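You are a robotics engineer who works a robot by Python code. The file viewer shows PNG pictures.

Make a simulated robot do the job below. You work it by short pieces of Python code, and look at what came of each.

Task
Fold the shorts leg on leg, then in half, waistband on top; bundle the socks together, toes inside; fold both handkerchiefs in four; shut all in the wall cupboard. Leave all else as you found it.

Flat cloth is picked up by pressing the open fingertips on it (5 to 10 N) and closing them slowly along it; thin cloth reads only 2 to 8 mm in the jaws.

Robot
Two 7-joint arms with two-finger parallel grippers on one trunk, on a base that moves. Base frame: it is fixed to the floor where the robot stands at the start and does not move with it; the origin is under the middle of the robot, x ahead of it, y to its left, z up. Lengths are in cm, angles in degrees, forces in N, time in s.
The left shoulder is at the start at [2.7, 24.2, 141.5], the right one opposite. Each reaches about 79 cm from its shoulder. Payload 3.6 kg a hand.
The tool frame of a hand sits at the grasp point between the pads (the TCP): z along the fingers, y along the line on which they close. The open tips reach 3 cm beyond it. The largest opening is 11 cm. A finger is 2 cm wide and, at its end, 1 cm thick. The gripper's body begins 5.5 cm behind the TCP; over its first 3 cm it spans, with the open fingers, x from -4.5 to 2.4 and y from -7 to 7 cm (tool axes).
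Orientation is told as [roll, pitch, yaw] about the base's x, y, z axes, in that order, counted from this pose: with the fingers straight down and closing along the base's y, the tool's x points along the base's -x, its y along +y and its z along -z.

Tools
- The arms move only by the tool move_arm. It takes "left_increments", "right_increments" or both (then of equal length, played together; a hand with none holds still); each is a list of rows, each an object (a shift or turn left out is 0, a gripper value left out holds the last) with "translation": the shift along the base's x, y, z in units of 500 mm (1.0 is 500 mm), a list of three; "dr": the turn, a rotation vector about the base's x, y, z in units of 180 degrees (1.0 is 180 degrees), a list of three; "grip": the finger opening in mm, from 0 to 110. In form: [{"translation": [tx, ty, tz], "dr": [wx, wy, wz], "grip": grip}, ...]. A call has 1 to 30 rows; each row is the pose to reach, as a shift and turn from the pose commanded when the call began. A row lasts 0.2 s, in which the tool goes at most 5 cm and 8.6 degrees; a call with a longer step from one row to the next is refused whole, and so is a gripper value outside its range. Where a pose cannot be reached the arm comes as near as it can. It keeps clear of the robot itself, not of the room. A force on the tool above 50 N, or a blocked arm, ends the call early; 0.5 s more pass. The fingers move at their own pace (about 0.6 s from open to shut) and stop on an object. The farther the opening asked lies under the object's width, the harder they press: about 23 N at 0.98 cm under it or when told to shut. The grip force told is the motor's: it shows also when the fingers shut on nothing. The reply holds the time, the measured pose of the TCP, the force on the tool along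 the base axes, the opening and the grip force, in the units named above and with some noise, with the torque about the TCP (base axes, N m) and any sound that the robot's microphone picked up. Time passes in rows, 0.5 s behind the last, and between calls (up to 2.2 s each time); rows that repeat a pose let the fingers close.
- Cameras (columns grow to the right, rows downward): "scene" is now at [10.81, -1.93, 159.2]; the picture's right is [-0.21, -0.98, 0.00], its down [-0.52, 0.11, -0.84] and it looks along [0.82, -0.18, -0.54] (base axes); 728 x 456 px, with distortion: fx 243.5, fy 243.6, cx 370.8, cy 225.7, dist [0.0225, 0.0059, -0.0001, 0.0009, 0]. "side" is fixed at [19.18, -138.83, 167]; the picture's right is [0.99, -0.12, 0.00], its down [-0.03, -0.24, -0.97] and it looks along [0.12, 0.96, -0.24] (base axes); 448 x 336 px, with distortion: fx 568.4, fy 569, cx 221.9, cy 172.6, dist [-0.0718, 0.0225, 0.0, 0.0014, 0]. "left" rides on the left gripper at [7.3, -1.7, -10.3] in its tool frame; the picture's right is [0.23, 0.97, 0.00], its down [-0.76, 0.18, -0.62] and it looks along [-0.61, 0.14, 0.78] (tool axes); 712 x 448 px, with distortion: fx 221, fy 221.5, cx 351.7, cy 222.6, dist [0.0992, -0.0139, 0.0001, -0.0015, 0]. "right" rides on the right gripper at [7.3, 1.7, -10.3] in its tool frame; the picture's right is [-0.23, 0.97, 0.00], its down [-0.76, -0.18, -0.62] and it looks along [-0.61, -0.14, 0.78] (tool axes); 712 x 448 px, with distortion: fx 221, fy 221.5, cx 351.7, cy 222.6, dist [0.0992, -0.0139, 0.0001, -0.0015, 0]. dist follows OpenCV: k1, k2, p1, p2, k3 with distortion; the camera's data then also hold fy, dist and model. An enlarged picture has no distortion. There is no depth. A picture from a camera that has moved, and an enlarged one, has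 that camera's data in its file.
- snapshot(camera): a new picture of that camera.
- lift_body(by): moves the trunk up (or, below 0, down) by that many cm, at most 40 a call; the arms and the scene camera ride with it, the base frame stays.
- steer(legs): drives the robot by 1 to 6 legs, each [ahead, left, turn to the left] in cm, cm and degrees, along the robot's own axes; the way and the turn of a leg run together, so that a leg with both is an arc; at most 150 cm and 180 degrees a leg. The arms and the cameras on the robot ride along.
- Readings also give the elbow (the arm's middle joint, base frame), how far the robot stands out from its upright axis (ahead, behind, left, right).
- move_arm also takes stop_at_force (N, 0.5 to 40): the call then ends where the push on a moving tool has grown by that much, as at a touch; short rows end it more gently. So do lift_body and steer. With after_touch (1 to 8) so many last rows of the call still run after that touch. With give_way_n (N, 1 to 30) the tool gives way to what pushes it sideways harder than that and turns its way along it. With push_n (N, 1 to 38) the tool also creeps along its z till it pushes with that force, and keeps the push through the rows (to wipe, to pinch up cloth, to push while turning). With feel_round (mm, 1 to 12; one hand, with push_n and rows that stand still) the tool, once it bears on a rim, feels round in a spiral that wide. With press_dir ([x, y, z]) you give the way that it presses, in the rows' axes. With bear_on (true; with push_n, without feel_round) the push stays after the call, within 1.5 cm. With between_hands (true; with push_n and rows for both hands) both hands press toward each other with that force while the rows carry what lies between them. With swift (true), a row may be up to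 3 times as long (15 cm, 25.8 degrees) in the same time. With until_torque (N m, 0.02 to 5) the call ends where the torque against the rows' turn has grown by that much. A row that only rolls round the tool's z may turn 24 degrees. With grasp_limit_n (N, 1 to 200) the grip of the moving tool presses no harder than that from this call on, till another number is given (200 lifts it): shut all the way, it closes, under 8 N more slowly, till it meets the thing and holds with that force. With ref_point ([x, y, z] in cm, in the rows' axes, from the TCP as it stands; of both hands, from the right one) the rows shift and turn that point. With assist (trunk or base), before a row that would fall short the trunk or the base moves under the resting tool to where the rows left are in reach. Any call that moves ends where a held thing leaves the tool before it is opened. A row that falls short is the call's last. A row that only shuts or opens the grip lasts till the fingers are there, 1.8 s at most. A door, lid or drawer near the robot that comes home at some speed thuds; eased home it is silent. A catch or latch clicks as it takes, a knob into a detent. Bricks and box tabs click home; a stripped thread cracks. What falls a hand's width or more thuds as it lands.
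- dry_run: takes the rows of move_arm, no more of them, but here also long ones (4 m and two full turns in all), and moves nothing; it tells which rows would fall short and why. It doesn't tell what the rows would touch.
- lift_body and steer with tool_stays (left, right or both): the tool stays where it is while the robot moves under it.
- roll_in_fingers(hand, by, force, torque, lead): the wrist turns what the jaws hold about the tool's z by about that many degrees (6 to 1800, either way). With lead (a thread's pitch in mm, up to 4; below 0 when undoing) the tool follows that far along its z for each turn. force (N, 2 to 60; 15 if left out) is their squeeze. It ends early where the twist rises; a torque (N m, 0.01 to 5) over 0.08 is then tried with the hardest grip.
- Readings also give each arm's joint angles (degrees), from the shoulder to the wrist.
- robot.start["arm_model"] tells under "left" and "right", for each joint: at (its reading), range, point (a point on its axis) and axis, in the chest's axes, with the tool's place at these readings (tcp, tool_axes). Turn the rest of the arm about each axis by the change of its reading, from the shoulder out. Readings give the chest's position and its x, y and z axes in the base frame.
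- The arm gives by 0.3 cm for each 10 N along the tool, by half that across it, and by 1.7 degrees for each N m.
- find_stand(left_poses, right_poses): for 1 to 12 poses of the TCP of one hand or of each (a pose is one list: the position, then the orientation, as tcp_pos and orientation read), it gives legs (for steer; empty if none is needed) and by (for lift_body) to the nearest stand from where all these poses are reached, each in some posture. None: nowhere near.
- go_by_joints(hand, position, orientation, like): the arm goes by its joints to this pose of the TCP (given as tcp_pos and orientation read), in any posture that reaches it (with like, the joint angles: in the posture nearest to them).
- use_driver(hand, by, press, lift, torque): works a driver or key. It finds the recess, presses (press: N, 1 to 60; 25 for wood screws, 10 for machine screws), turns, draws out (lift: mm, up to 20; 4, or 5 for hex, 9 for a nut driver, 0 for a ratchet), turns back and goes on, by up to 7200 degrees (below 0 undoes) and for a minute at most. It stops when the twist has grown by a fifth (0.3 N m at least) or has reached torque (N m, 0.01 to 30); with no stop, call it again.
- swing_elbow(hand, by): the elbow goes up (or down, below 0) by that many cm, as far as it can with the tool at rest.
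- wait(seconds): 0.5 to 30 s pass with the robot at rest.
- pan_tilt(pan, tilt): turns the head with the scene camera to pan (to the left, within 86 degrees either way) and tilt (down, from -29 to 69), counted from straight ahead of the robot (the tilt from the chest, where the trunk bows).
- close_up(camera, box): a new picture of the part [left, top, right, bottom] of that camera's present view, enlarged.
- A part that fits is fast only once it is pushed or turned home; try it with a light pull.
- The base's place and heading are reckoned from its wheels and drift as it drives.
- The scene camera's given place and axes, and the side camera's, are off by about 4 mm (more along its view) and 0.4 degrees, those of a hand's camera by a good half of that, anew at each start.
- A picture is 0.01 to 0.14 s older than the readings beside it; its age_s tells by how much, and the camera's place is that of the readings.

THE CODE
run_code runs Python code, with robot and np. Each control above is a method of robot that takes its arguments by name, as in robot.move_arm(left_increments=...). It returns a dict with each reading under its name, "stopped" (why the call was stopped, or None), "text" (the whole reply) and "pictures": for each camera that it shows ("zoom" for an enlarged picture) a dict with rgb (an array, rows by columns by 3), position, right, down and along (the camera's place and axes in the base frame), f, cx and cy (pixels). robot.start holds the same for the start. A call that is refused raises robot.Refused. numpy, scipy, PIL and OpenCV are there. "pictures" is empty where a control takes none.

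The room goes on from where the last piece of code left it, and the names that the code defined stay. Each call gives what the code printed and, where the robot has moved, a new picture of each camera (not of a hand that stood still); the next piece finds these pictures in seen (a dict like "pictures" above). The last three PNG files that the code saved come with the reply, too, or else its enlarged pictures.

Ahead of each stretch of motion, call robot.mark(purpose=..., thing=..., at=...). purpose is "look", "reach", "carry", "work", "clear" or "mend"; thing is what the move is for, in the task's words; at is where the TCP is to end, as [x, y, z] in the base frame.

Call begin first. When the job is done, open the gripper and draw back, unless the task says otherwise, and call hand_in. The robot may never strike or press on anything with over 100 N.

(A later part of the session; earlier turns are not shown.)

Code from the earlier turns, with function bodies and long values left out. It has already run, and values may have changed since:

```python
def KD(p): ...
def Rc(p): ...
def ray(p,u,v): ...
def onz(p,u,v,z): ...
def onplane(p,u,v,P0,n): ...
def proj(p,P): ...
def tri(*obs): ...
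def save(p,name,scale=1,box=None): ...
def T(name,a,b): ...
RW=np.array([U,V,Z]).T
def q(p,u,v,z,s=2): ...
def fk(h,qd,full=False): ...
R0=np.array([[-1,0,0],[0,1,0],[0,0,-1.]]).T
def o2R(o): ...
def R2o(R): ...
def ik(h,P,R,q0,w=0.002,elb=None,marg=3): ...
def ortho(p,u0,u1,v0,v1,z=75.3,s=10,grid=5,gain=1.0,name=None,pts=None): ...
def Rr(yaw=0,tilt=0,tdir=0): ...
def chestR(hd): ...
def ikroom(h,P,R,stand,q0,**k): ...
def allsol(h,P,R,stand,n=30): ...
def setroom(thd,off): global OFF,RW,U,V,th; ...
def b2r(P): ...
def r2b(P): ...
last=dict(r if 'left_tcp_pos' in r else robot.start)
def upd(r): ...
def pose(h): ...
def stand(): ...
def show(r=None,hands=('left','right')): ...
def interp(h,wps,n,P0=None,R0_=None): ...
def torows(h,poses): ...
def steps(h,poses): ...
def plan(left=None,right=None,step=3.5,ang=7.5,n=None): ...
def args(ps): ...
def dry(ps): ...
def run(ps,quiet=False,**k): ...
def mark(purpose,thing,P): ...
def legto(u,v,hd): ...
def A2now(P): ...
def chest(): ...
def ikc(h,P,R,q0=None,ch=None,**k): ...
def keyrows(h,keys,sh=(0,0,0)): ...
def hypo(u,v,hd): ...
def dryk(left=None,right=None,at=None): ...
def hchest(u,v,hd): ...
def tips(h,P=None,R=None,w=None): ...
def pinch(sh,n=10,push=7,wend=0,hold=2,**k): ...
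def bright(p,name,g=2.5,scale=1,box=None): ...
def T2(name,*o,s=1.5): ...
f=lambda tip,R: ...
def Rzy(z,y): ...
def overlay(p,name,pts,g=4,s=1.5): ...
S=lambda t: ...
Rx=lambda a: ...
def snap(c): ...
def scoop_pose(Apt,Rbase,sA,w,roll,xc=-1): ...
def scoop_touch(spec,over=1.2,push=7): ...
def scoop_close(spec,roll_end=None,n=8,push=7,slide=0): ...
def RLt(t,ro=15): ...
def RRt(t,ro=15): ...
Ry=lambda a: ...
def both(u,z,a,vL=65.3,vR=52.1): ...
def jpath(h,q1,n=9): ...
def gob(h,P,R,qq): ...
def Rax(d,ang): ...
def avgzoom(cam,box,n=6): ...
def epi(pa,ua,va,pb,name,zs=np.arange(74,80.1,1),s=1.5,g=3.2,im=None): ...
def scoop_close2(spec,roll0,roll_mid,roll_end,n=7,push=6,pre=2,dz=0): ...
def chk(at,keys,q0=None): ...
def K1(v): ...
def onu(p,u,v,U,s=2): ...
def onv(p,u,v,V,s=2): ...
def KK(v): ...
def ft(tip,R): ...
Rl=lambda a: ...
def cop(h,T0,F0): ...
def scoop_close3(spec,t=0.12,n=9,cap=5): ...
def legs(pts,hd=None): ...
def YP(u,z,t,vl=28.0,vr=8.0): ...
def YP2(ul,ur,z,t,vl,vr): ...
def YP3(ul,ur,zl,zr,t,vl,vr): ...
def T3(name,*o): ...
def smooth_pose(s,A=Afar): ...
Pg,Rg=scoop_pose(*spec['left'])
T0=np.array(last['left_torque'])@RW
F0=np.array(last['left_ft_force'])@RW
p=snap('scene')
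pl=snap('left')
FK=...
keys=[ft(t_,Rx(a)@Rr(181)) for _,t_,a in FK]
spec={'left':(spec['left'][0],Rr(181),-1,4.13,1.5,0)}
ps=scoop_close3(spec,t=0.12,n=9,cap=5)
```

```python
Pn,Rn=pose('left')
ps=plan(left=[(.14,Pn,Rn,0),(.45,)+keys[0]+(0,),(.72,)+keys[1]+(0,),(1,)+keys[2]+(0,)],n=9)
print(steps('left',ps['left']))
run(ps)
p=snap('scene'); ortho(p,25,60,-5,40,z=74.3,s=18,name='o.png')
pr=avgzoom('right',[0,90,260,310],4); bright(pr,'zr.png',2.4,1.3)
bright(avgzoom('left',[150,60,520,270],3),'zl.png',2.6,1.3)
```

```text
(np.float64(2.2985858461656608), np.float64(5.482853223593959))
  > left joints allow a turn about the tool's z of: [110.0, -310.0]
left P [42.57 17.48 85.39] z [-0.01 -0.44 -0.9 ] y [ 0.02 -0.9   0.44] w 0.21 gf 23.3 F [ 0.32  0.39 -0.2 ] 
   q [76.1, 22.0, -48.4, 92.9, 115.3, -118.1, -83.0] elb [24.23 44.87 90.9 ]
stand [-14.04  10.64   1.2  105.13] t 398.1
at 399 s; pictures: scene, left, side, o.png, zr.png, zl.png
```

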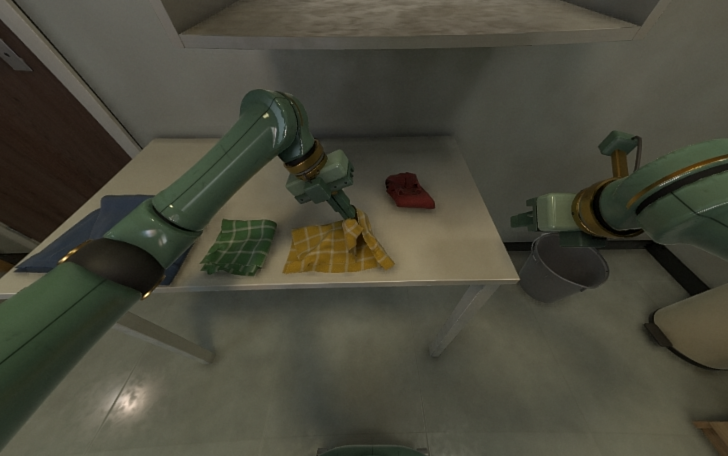

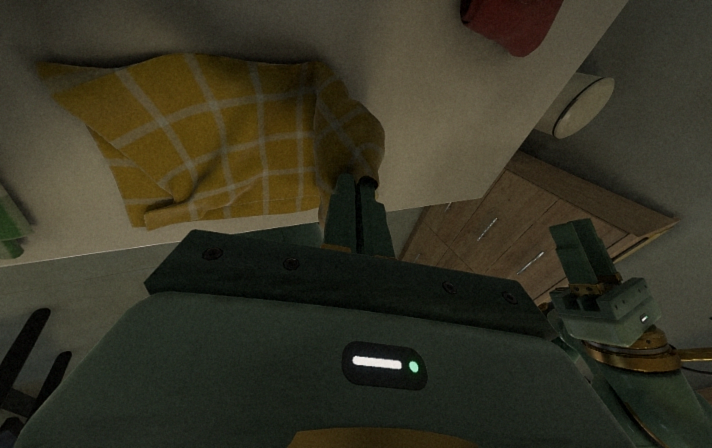

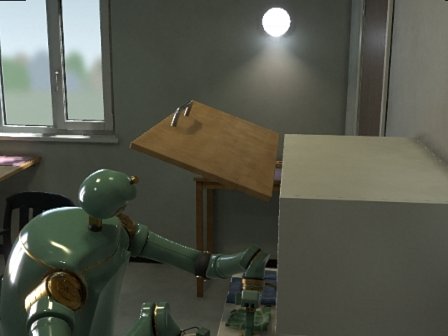

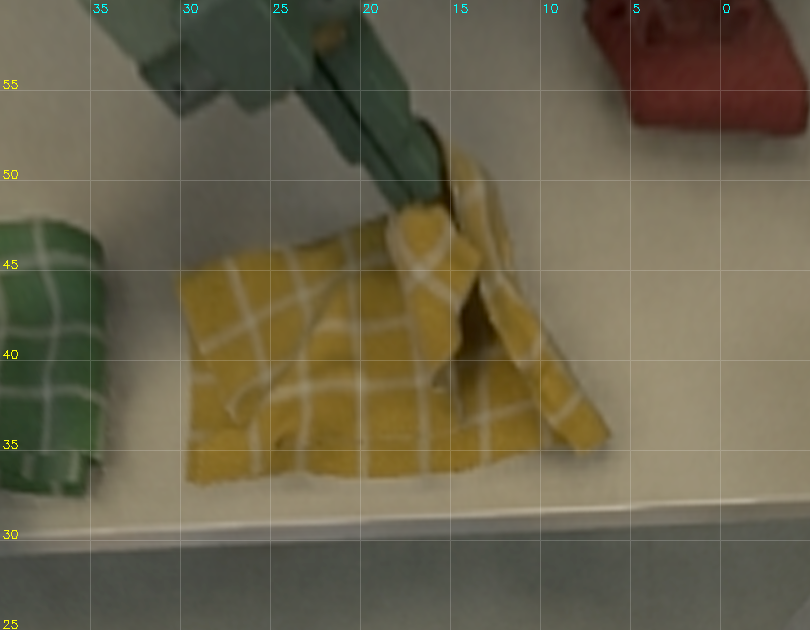

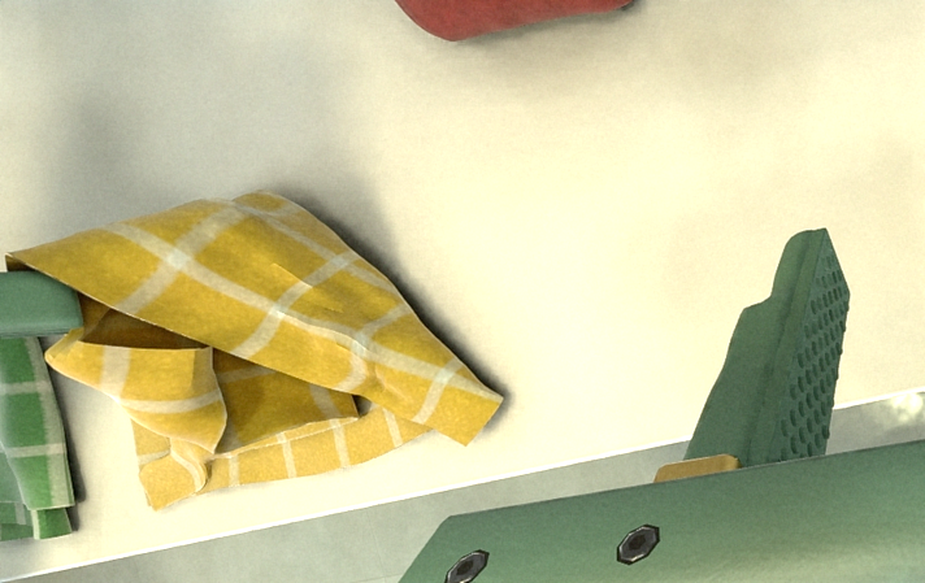

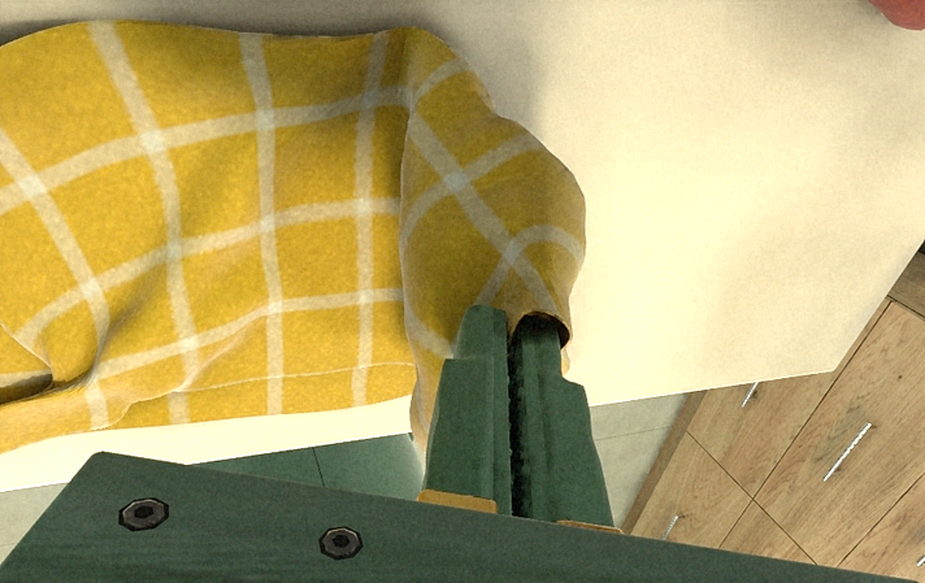

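```python
BK=[(.3,[43.1,11.5,81.4],-18),(.58,[43.5,8.3,78.6],-9),(.8,[43.7,6.4,76.4],-3),(1,[43.7,5.9,75.3],0)]
ps=plan(left=[(a,)+ft(t_,Rx(b)@Rr(181))+(0,) for a,t_,b in BK],n=9)
R_=Rr(181)
ps['left']+=[ft([43.7,5.7,75.3],R_)+(14,),ft([43.7,5.2,75.4],R_)+(26,),ft([43.6,4.8,76.0],R_)+(38,),ft([43.4,4.8,77.2],R_)+(48,),ft([43.2,4.9,78.2],R_)+(52,)]
print(steps('left',ps['left']))
r=dry(ps)
if 'every row' in r['text']:
    mark('mend','yellow handkerchief',ps['left'][-1][0])
    run(ps)
    T0=np.array(last['left_torque'])@RW; F0=np.array(last['left_ft_force'])@RW
    pl=snap('left'); ortho(pl,25,60,-5,40,z=74.3,s=18,gain=2.2,name='ol.png')
    pr=avgzoom('right',[0,90,260,310],4); bright(pr,'zr.png',2.4,1.3)
    bright(avgzoom('scene',[265,190,435,295],3),'z.png',1.3,1.3)
```

```text
(np.float64(2.1407935626650323), np.float64(4.188712522045862))
DRY 14 every row is in reach
  > left joints allow a turn about the tool's z of: [100.0, -280.0]
left P [43.23  4.83 81.11] z [ 0.  0. -1.] y [ 0.01 -1.    0.  ] w 5.18 gf 0.1 F [-0.14  0.58 -0.7 ] 
   q [87.4, -7.5, -66.4, 62.6, 105.9, -128.4, -72.0] elb [27.26 28.51 95.38]
stand [-14.05  10.65   1.2  105.16] t 401.9
at 402 s; pictures: scene, left, side, ol.png, zr.png, z.png
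```

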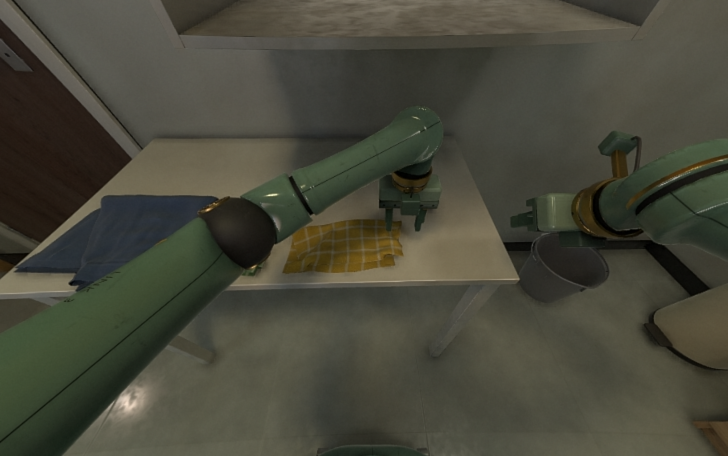

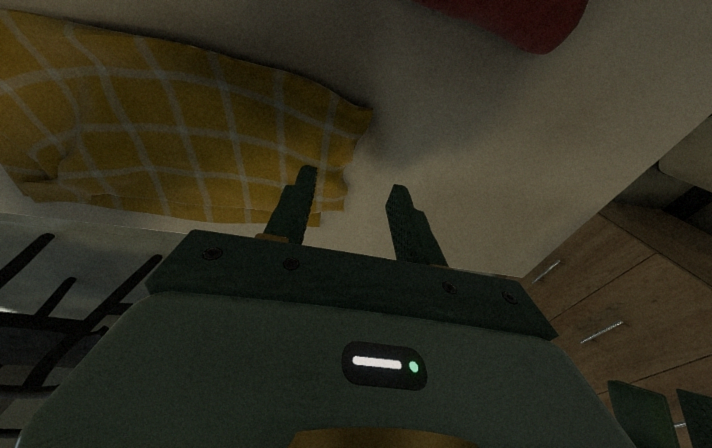

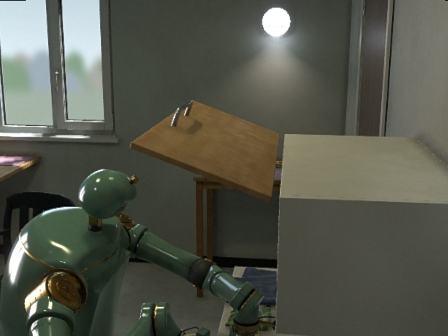

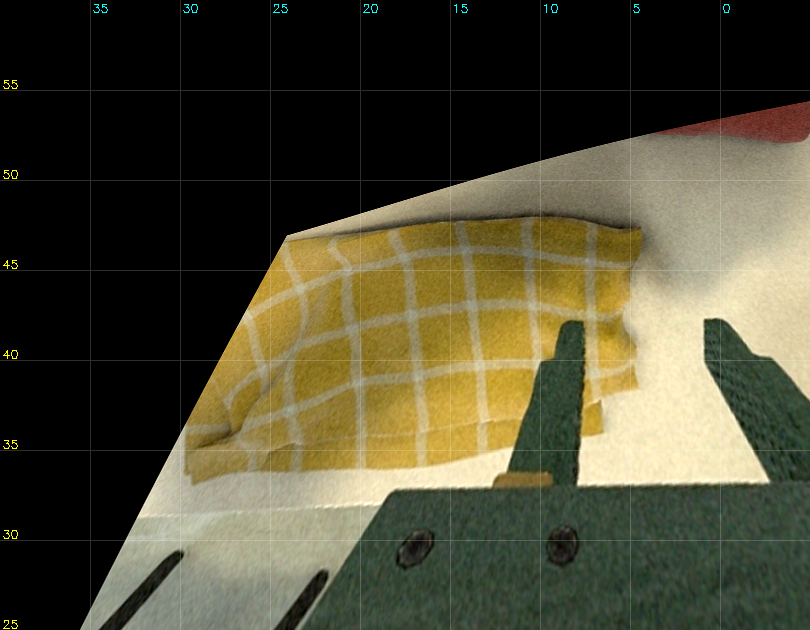

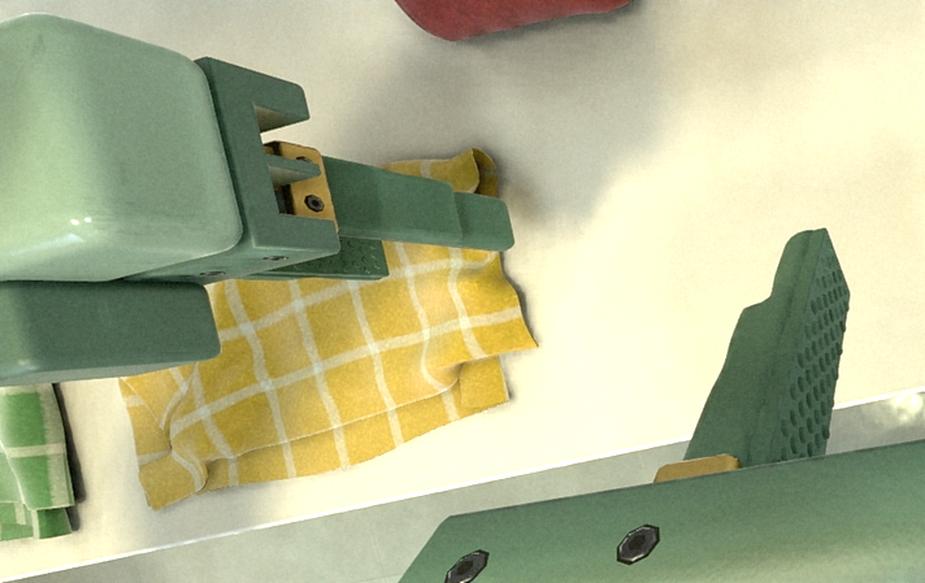

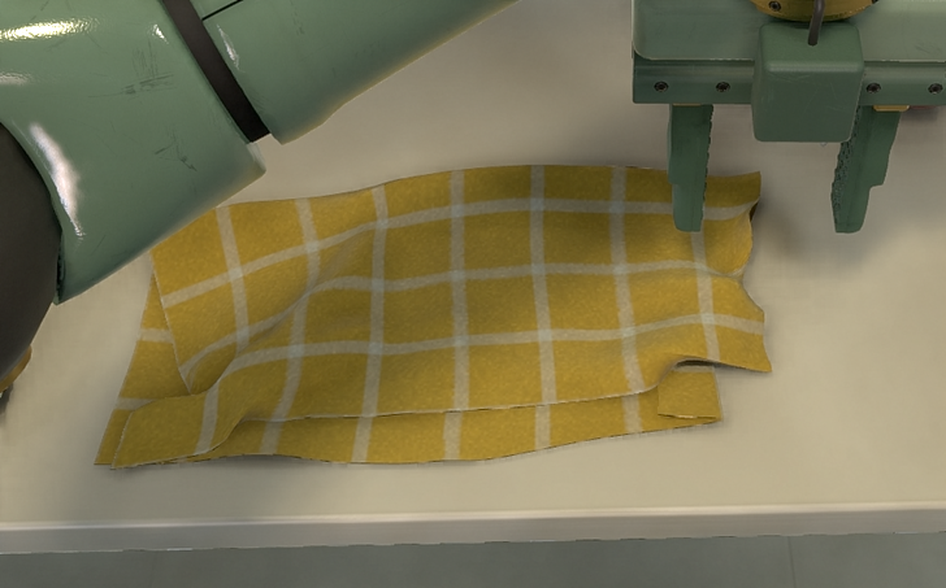

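```python
zs=avgzoom('scene',[365,215,420,280],6); zr=avgzoom('right',[135,125,245,255],6); zl=avgzoom('left',[250,90,400,240],6)
bright(zs,'zs.png',1.5,1.4); bright(zr,'zr.png',2.4,1.4); bright(zl,'zl.png',2.9,1.4)
```

```text
at 402 s; pictures: zs.png, zr.png, zl.png
```

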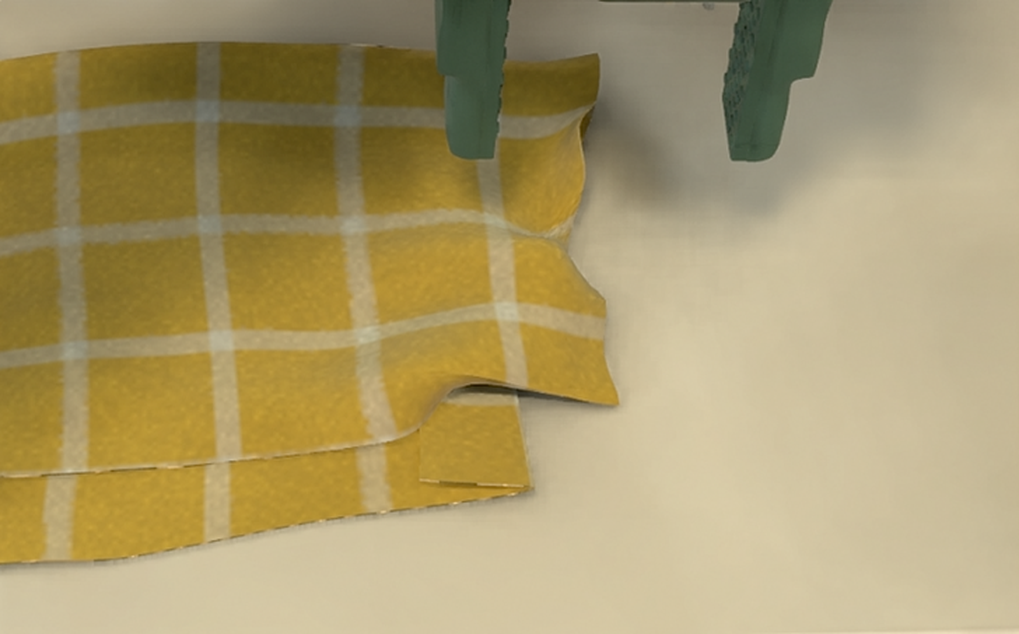

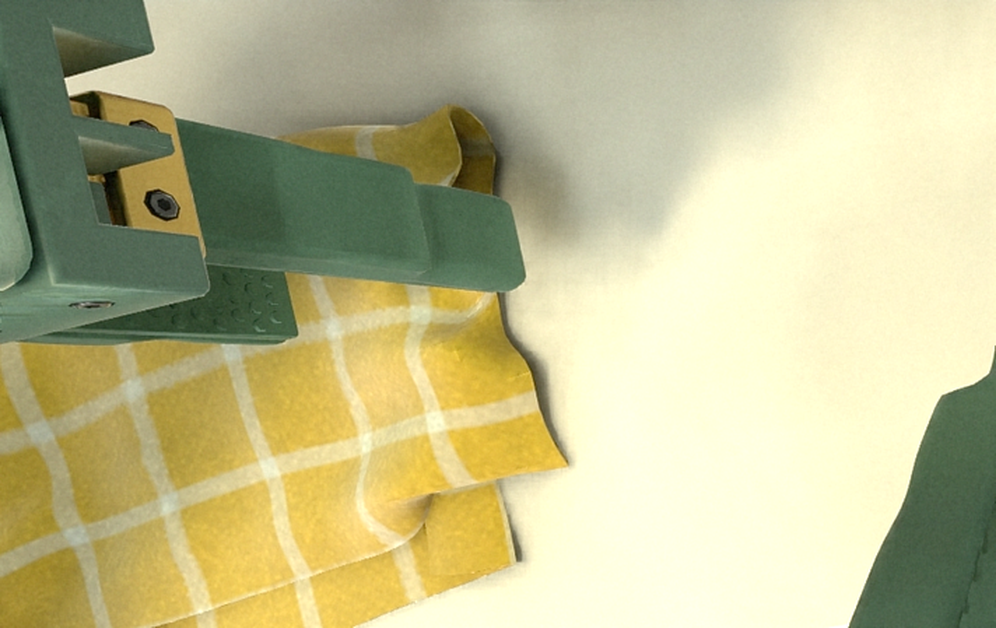

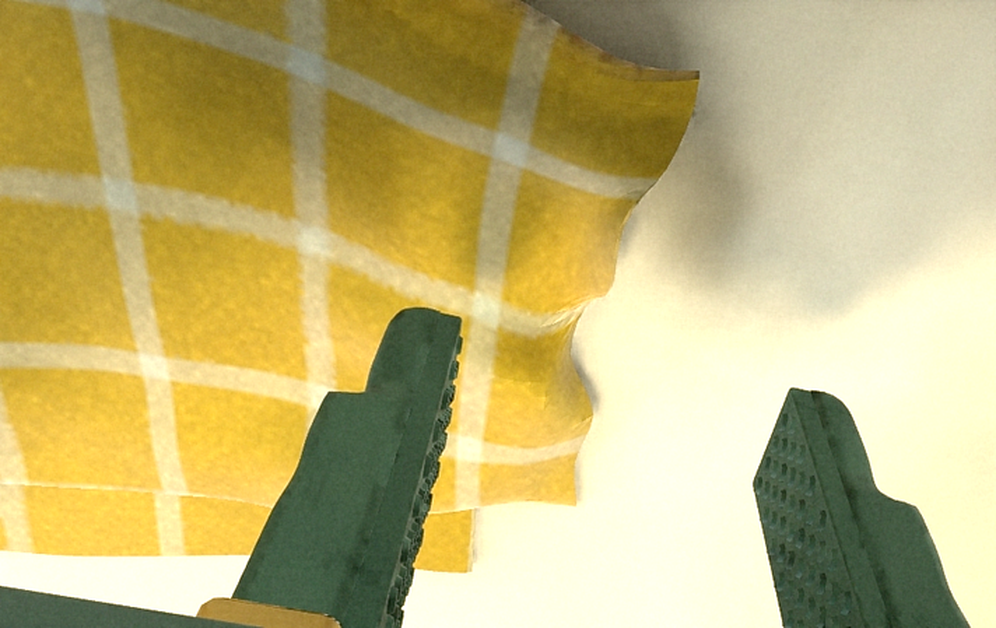

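```python
for n_,pp,x,y,z in (('fold corner L',zl,470,571,74.3),('top corner L',zl,577,503,74.4),('hem col6 L',zl,174,553,74.2),('fold corner S',zs,531,489,74.3),('flap corner S',zs,421,481,74.5),('top corner S',zs,618,404,74.4),('hem col6 S',zs,218,541,74.2),('top hem S',zs,400,438,74.6),('crease S',zs,598,55,75.5),('crease L',zl,698,72,75.5)):
    print(n_,q(pp,x,y,z,1.4))
T3('fold corner',(zl,470,571,1.4),(zs,531,489,1.4),(zr,517,562,1.4))
T3('top corner',(zl,577,503,1.4),(zs,618,404,1.4),(zr,568,466,1.4))
T3('top hem col7',(zl,465,507,1.4),(zs,517,388,1.4),(zr,458,486,1.4))
T3('ridge',(zl,583,308,1.4),(zs,562,243,1.4),(zr,495,296,1.4))
```

```text
fold corner L [35.96  6.46 74.3 ]
top corner L [38.53  4.48 74.4 ]
hem col6 L [34.77 13.18 74.2 ]
fold corner S [35.51  6.13 74.3 ]
flap corner S [35.54  8.54 74.5 ]
top corner S [37.68  4.11 74.4 ]
hem col6 S [34.14 12.91 74.2 ]
top hem S [36.56  9.   74.6 ]
crease S [47.09  4.11 75.5 ]
crease L [47.61  4.58 75.5 ]
fold corner [35.93  6.2  73.82] [0.39, 0.16, 0.38]
top corner [38.28  4.13 73.64] [0.35, 0.16, 0.33]
top hem col7 [38.2   6.57 74.56] [0.34, 0.3, 0.35]
ridge [42.99  5.11 73.64] [0.37, 0.23, 0.49]
at 402 s; pictures: none, as the robot has not moved
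```

```python
Ap=np.array([35.8,12.2,74.25])
def sm2(s,A=None):
    A=Ap if A is None else A
    b=np.array([36.25,8.9])*(1-s)+np.array([36.5,4.2])*s
    d=b-Ap[:2]; w=np.linalg.norm(d); yaw=180+np.degrees(np.arctan2(d[0],-d[1]))
    ro=-np.degrees(np.arcsin((.08*(1-s)+.02*s)/(w+.5)))
    P,R=scoop_pose(A,Rr(yaw),-1,w,ro,0); return P,R,w*10
P0,R0s,g0=sm2(0); print(P0,g0,sm2(1)[0])
ps=plan(left=[(.7,P0+[.5,-.3,3.2],R0s,g0),(1,P0+[0,0,1.4],R0s,g0)],step=2.5)
r=dry(ps); dryk([sm2(0)[:2],sm2(1)[:2]])
if 'every row' in r['text']:
    mark('mend','yellow handkerchief',P0)
    run(ps,quiet=True)
    T0=np.array(last['left_torque'])@RW; F0=np.array(last['left_ft_force'])@RW
    r=upd(robot.move_arm(**args(plan(left=[(1,P0+[0,0,-.35],R0s,g0)],n=4)),stop_at_force=2))
    r=upd(robot.move_arm(left_increments=[{}]*3,push_n=4,press_dir=[0,0,-1])); show(r,('left',))
    cop('left',T0,F0)
    bright(avgzoom('left',[250,90,450,240],3),'zl.png',2.6,1.3)
    bright(avgzoom('scene',[355,215,425,285],3),'z.png',1.4,1.3)
```

```text
[36.02 10.61 77.28] 33.30540496676177 [36.15  8.21 77.26]
DRY 7 every row is in reach
None every row is in reach
  > left joints allow a turn about the tool's z of: [130.0, -270.0]
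left P [35.99 10.57 77.33] z [ 0.01 -0.02 -1.  ] y [ 0.14 -0.99  0.02] w 3.29 gf 0.0 F [-0.07  0.7   3.9 ] 
   q [80.2, 9.9, -72.7, 93.8, 108.2, -126.5, -51.9] elb [26.15 37.79 91.3 ]
stand [-14.05  10.65   1.2  105.17] t 406.0
F [-0.03 -0.32  4.1 ] T [ 0.08 -0.08  0.  ] cop u,v 2.05 2.23
at 406 s; pictures: scene, left, side, zl.png, z.png
```

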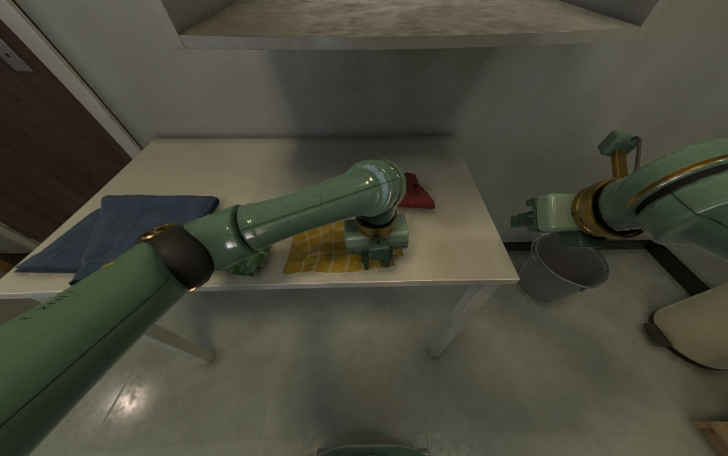

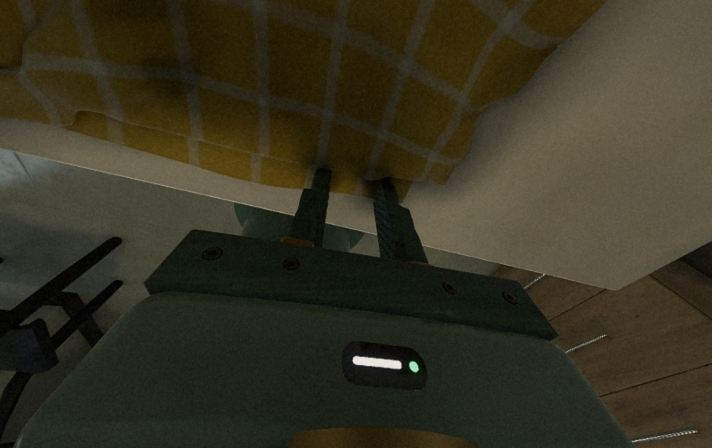

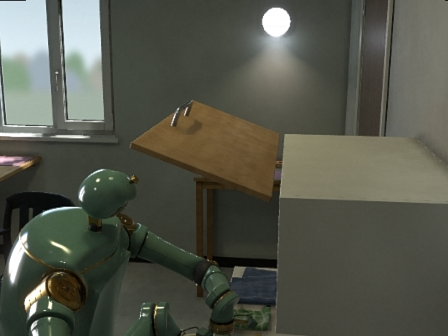

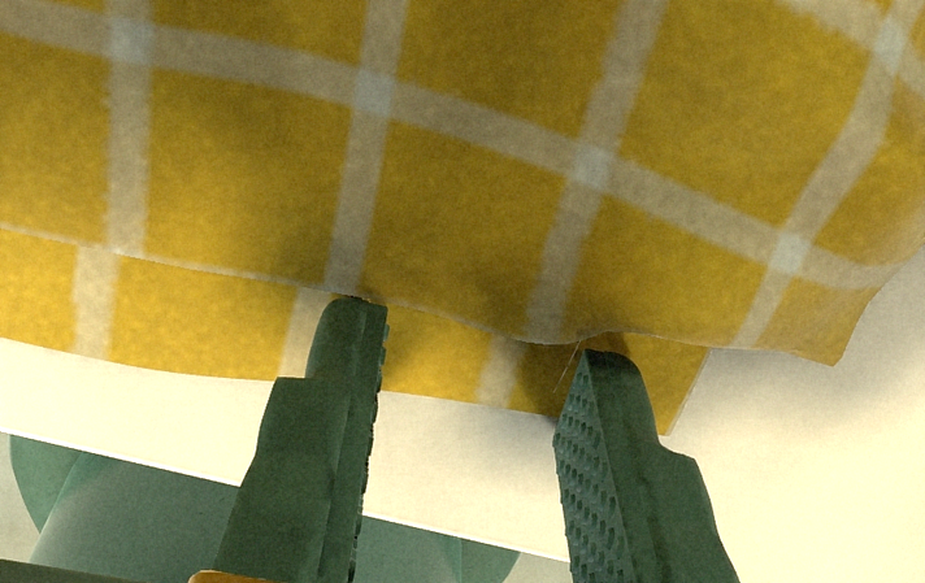

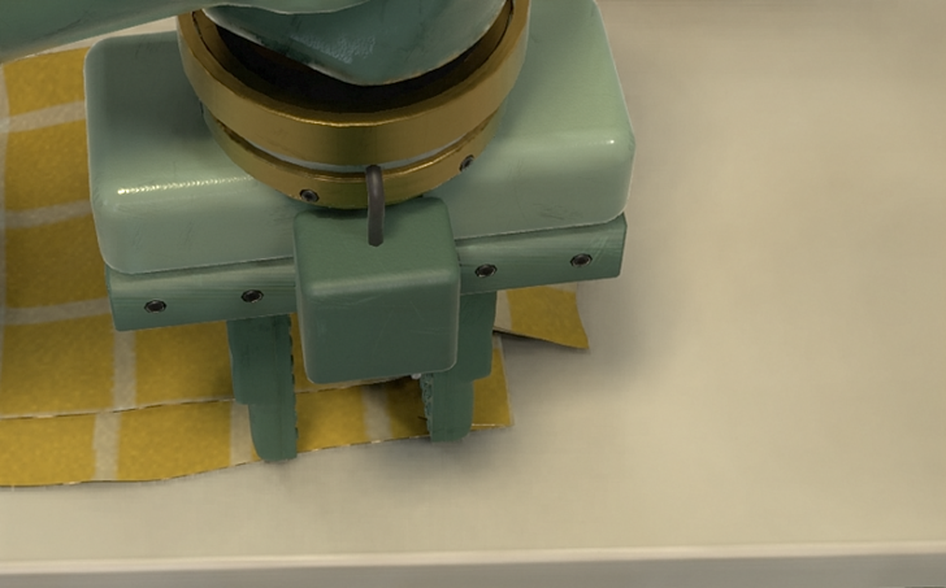

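```python
def sm2(s,A=None):
    A=Ap if A is None else A
    b=np.array([36.25,8.95])*(1-s)+np.array([36.45,4.2])*s
    d=b-Ap[:2]; w=np.linalg.norm(d); yaw=180+np.degrees(np.arctan2(d[0],-d[1]))
    ro=np.degrees(np.arcsin((.0*(1-s)+.04*s)/(w+.5)))
    P,R=scoop_pose(A,Rr(yaw),-1,w,ro,0); return P,R,w*10
Pn,Rn=pose('left'); A1=Pn+Rn@np.array([0,-last['left_width']/2,3.]); print(A1)
rows=[sm2(0,A1)]*2+[sm2(i/11,A1) for i in range(1,12)]+[sm2(1,A1)]
rows[0]=rows[0][:2]+(g0,); rows[1]=rows[1][:2]+(g0,)
run({'left':rows},push_n=4,press_dir=[0,0,-1])
cop('left',T0,F0)
bright(avgzoom('left',[250,70,490,240],3),'zl.png',2.6,1.3)
bright(avgzoom('scene',[355,215,425,285],3),'z.png',1.4,1.3)
bright(avgzoom('right',[135,125,255,265],4),'zr.png',2.4,1.3)
```

```text
[35.8  12.13 74.29]
  > left joints allow a turn about the tool's z of: [130.0, -270.0]
left P [36.13  8.17 77.28] z [-0.  0. -1.] y [ 0.08 -1.   -0.  ] w 8.01 gf 0.0 F [0.81 1.74 5.2 ] 
   q [81.4, 4.8, -73.9, 88.2, 108.7, -127.3, -54.6] elb [26.51 35.02 91.8 ]
stand [-14.05  10.65   1.2  105.17] t 409.1
F [0.85 0.72 5.4 ] T [-0.13 -0.07  0.05] cop u,v 0.85 -2.75
at 409 s; pictures: scene, left, side, zl.png, z.png, zr.png
```

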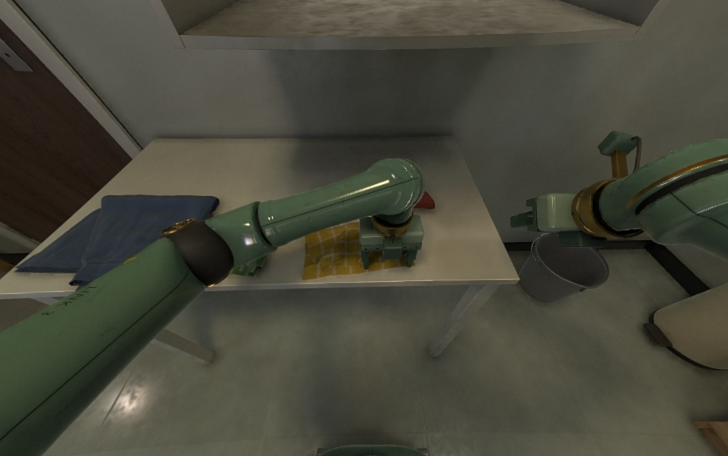

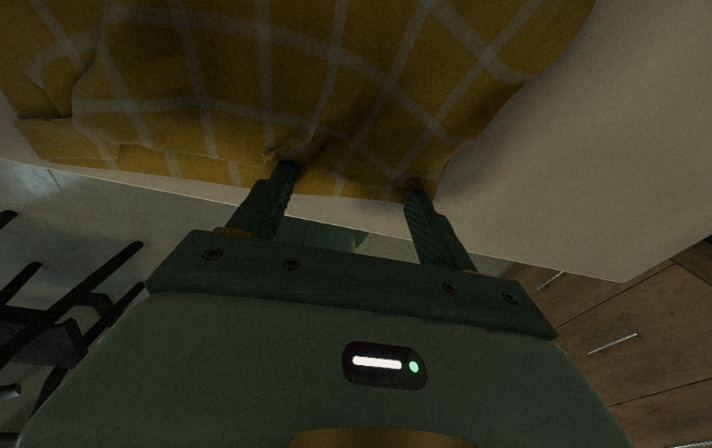

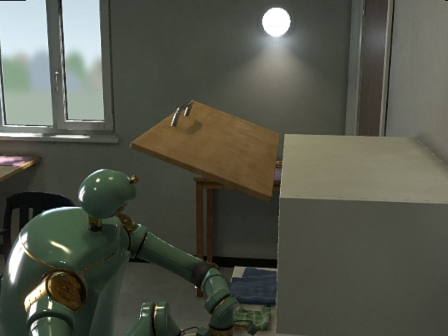

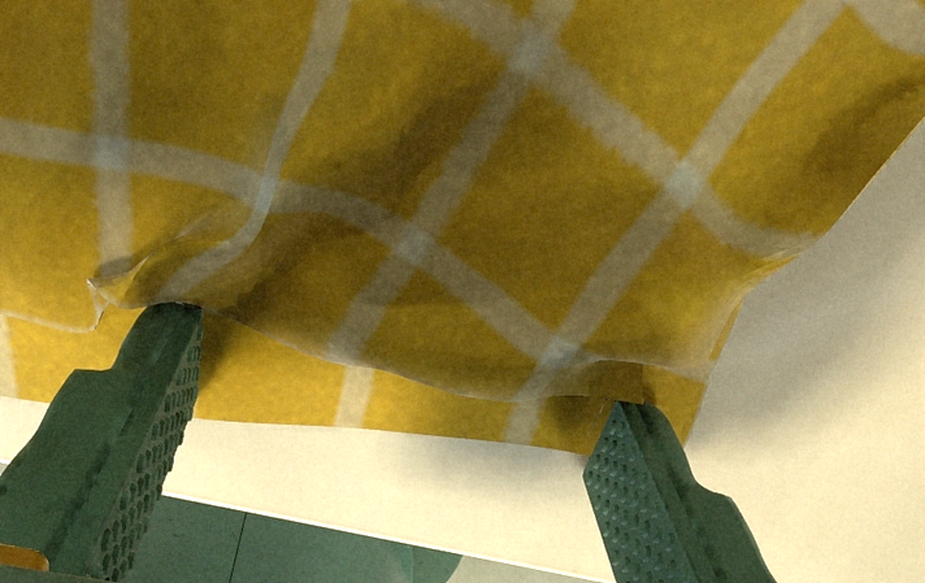

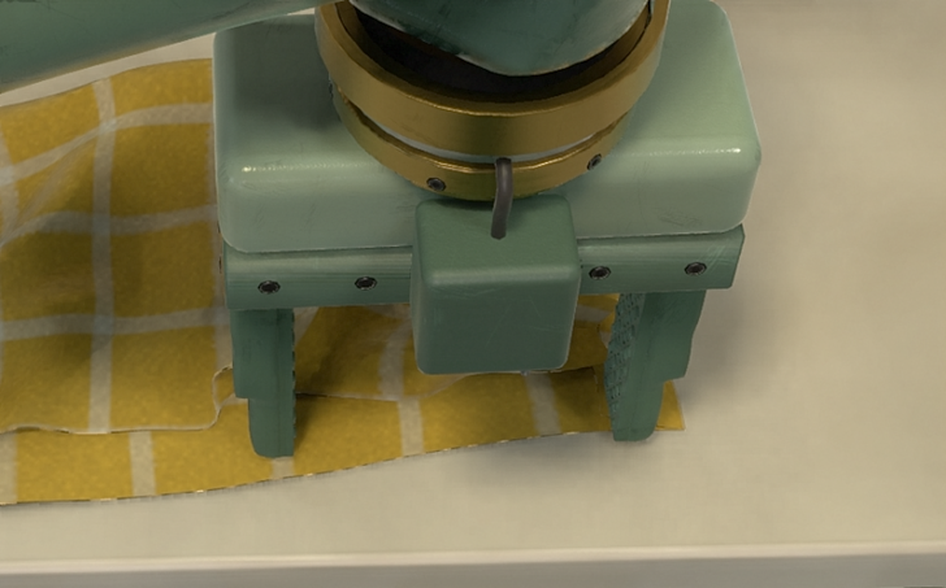

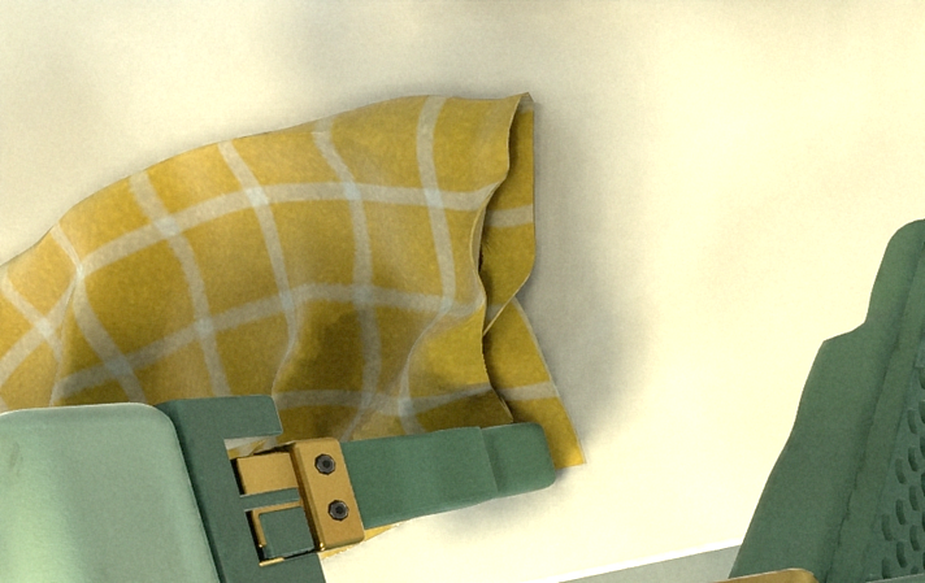

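```python
Pn,Rn=pose('left')
ps=plan(left=[(.3,Pn+[0,0,2.2],Rn,80),(1,np.array([41.,5.5,83.5]),Rx(-6)@Rr(183),60)],step=2.5)
r=dry(ps)
if 'every row' in r['text']:
    mark('mend','yellow handkerchief',ps['left'][-1][0])
    run(ps)
    T0=np.array(last['left_torque'])@RW; F0=np.array(last['left_ft_force'])@RW
    pl=snap('left'); ortho(pl,25,60,-8,37,z=74.3,s=18,gain=2.2,name='ol.png')
    zr=avgzoom('right',[30,105,260,295],4); bright(zr,'zr.png',2.4,1.4)
    zs=avgzoom('scene',[285,195,435,295],4); bright(zs,'z.png',1.3,1.4)
```

```text
DRY 5 every row is in reach
  > left joints allow a turn about the tool's z of: [120.0, -280.0]
left P [41.02  5.43 83.35] z [-0.01 -0.1  -1.  ] y [ 0.05 -0.99  0.1 ] w 6.02 gf 0.0 F [ 0.05  0.22 -0.7 ] 
   q [87.8, -0.9, -66.7, 75.2, 111.8, -126.6, -64.5] elb [27.75 32.02 95.39]
stand [-14.05  10.65   1.2  105.16] t 410.5
at 410 s; pictures: scene, left, side, ol.png, zr.png, z.png
```

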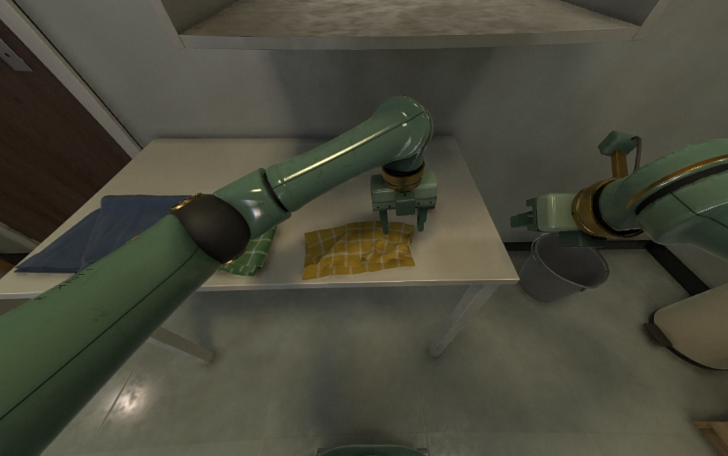

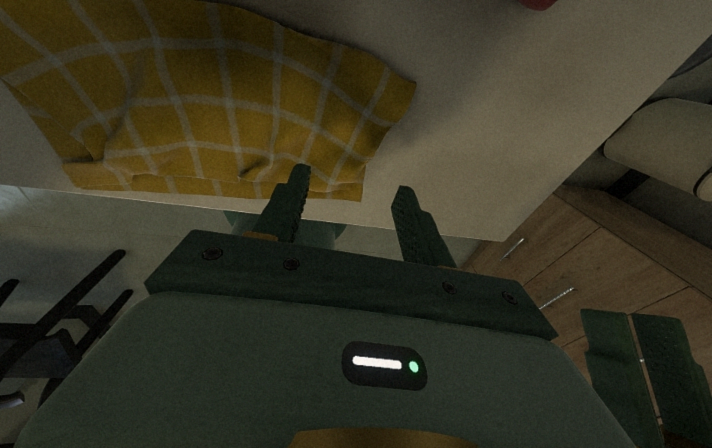

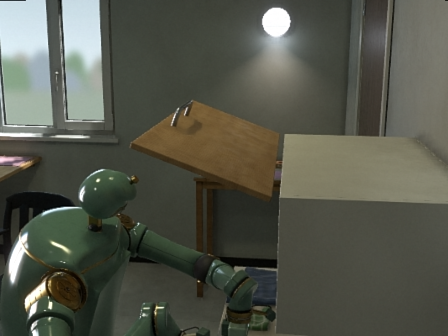

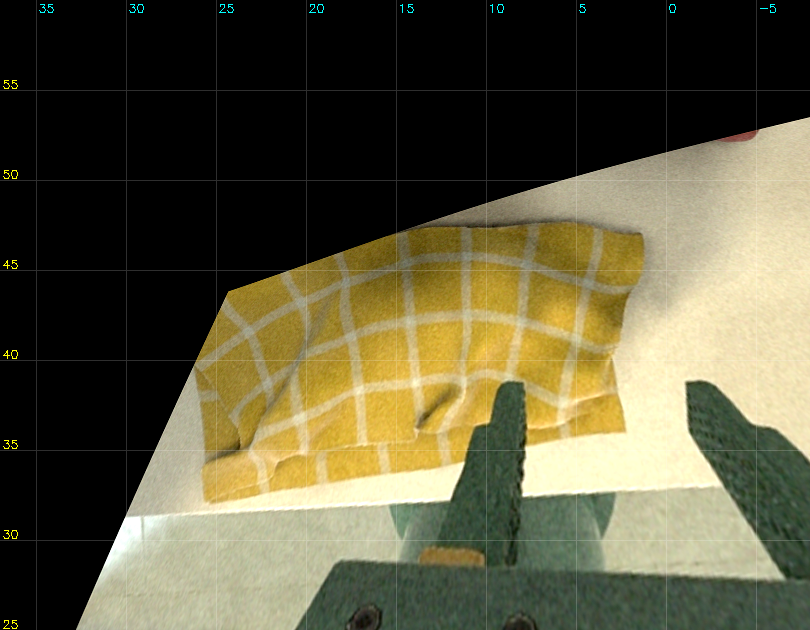

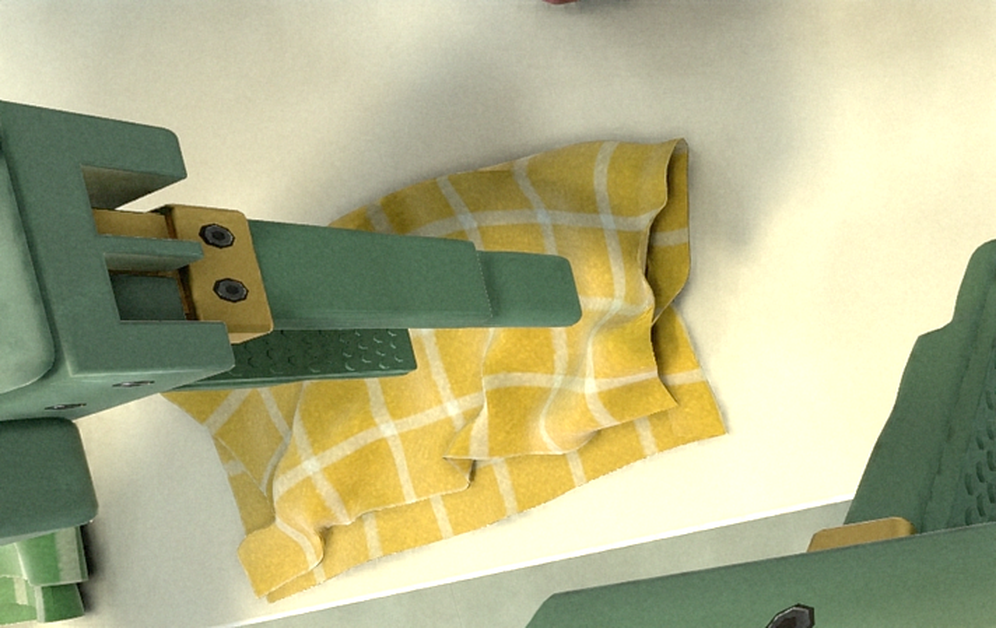

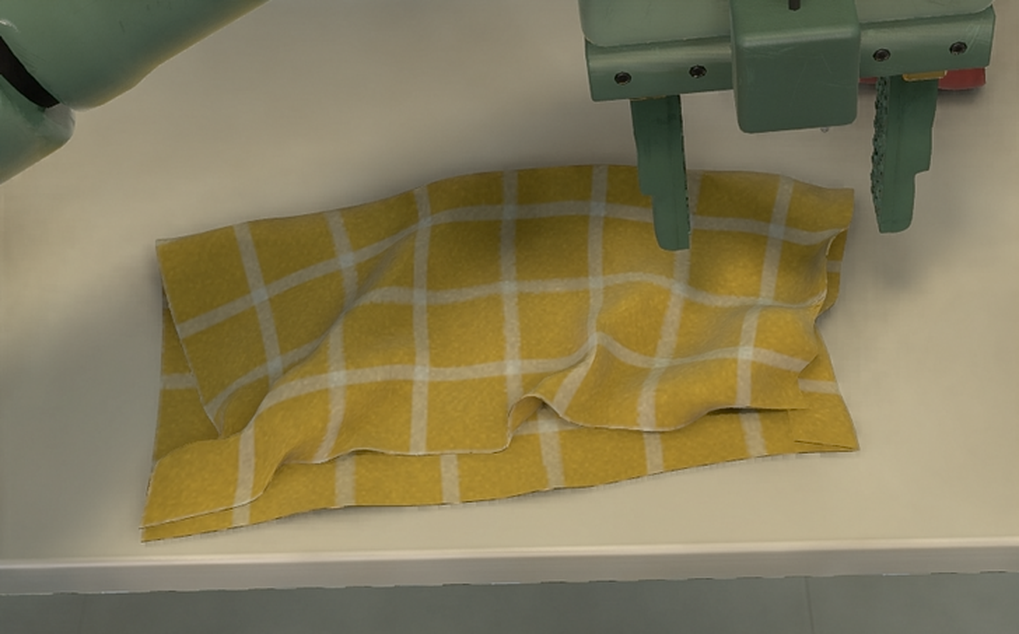

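```python
for n_,x,y,z in (('L near',142,541,74.2),('L crease',157,240,75),('R near',858,449,74.2),('R crease',853,189,75.5),('R twist',815,325,74.8)): print(n_,q(zs,x,y,z,1.4))
spec={'left':(np.array([41.6,5.5,74.4]),Rr(181),-1,4.8,1.3,0)}
FK=[(.14,[41.5,6.3,77.2],-3,181),(.3,[41.1,8.6,80.0],-12,182),(.5,[40.3,12.8,82],-26,184),(.7,[39.5,17.4,81.4],-39,187),(.86,[39,20.6,79.2],-47,189),(1,[38.7,22.6,77.0],-50,190)]
def FR(a,y): return Rr(y-180)@R0.T@Rx(a)@Rr(180)
keys=[ft(t_,FR(a,y)) for _,t_,a,y in FK]
print(keys[-1])
t_=dryk([scoop_pose(*spec['left'])]+keys)
if 'every row' in t_:
    mark('reach','yellow handkerchief',scoop_pose(*spec['left'])[0])
    scoop_touch(spec,over=2.4,push=9)
    cop('left',T0,F0)
    bright(avgzoom('left',[240,80,460,250],3),'zl.png',2.6,1.3)
    bright(avgzoom('right',[120,115,270,265],4),'zr.png',2.4,1.3)
```

```text
L near [31.6  25.17 74.2 ]
L crease [43.27 26.82 75.  ]
R near [35.5   1.82 74.2 ]
R crease [45.85  1.21 75.5 ]
R twist [40.13  2.98 74.8 ]
(array([38.3 , 24.86, 78.93]), array([[ 0.98,  0.11,  0.13],
       [ 0.17, -0.63, -0.75],
       [ 0.  ,  0.77, -0.64]]))
None every row is in reach
  > left joints allow a turn about the tool's z of: [100.0, -250.0]
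left P [41.68  3.02 77.17] z [ 0.    0.03 -1.  ] y [ 0.02 -1.   -0.03] w 4.83 gf 0.0 F [ 0.86  1.96 11.1 ] 
   q [84.4, -10.2, -70.6, 60.2, 100.3, -122.7, -73.5] elb [26.38 27.05 93.8 ]
stand [-14.05  10.65   1.2  105.17] t 414.1
F [ 0.81  1.74 11.8 ] T [-0.01 -0.02  0.06] cop u,v -0.02 -0.48
at 414 s; pictures: scene, left, side, zl.png, zr.png
```

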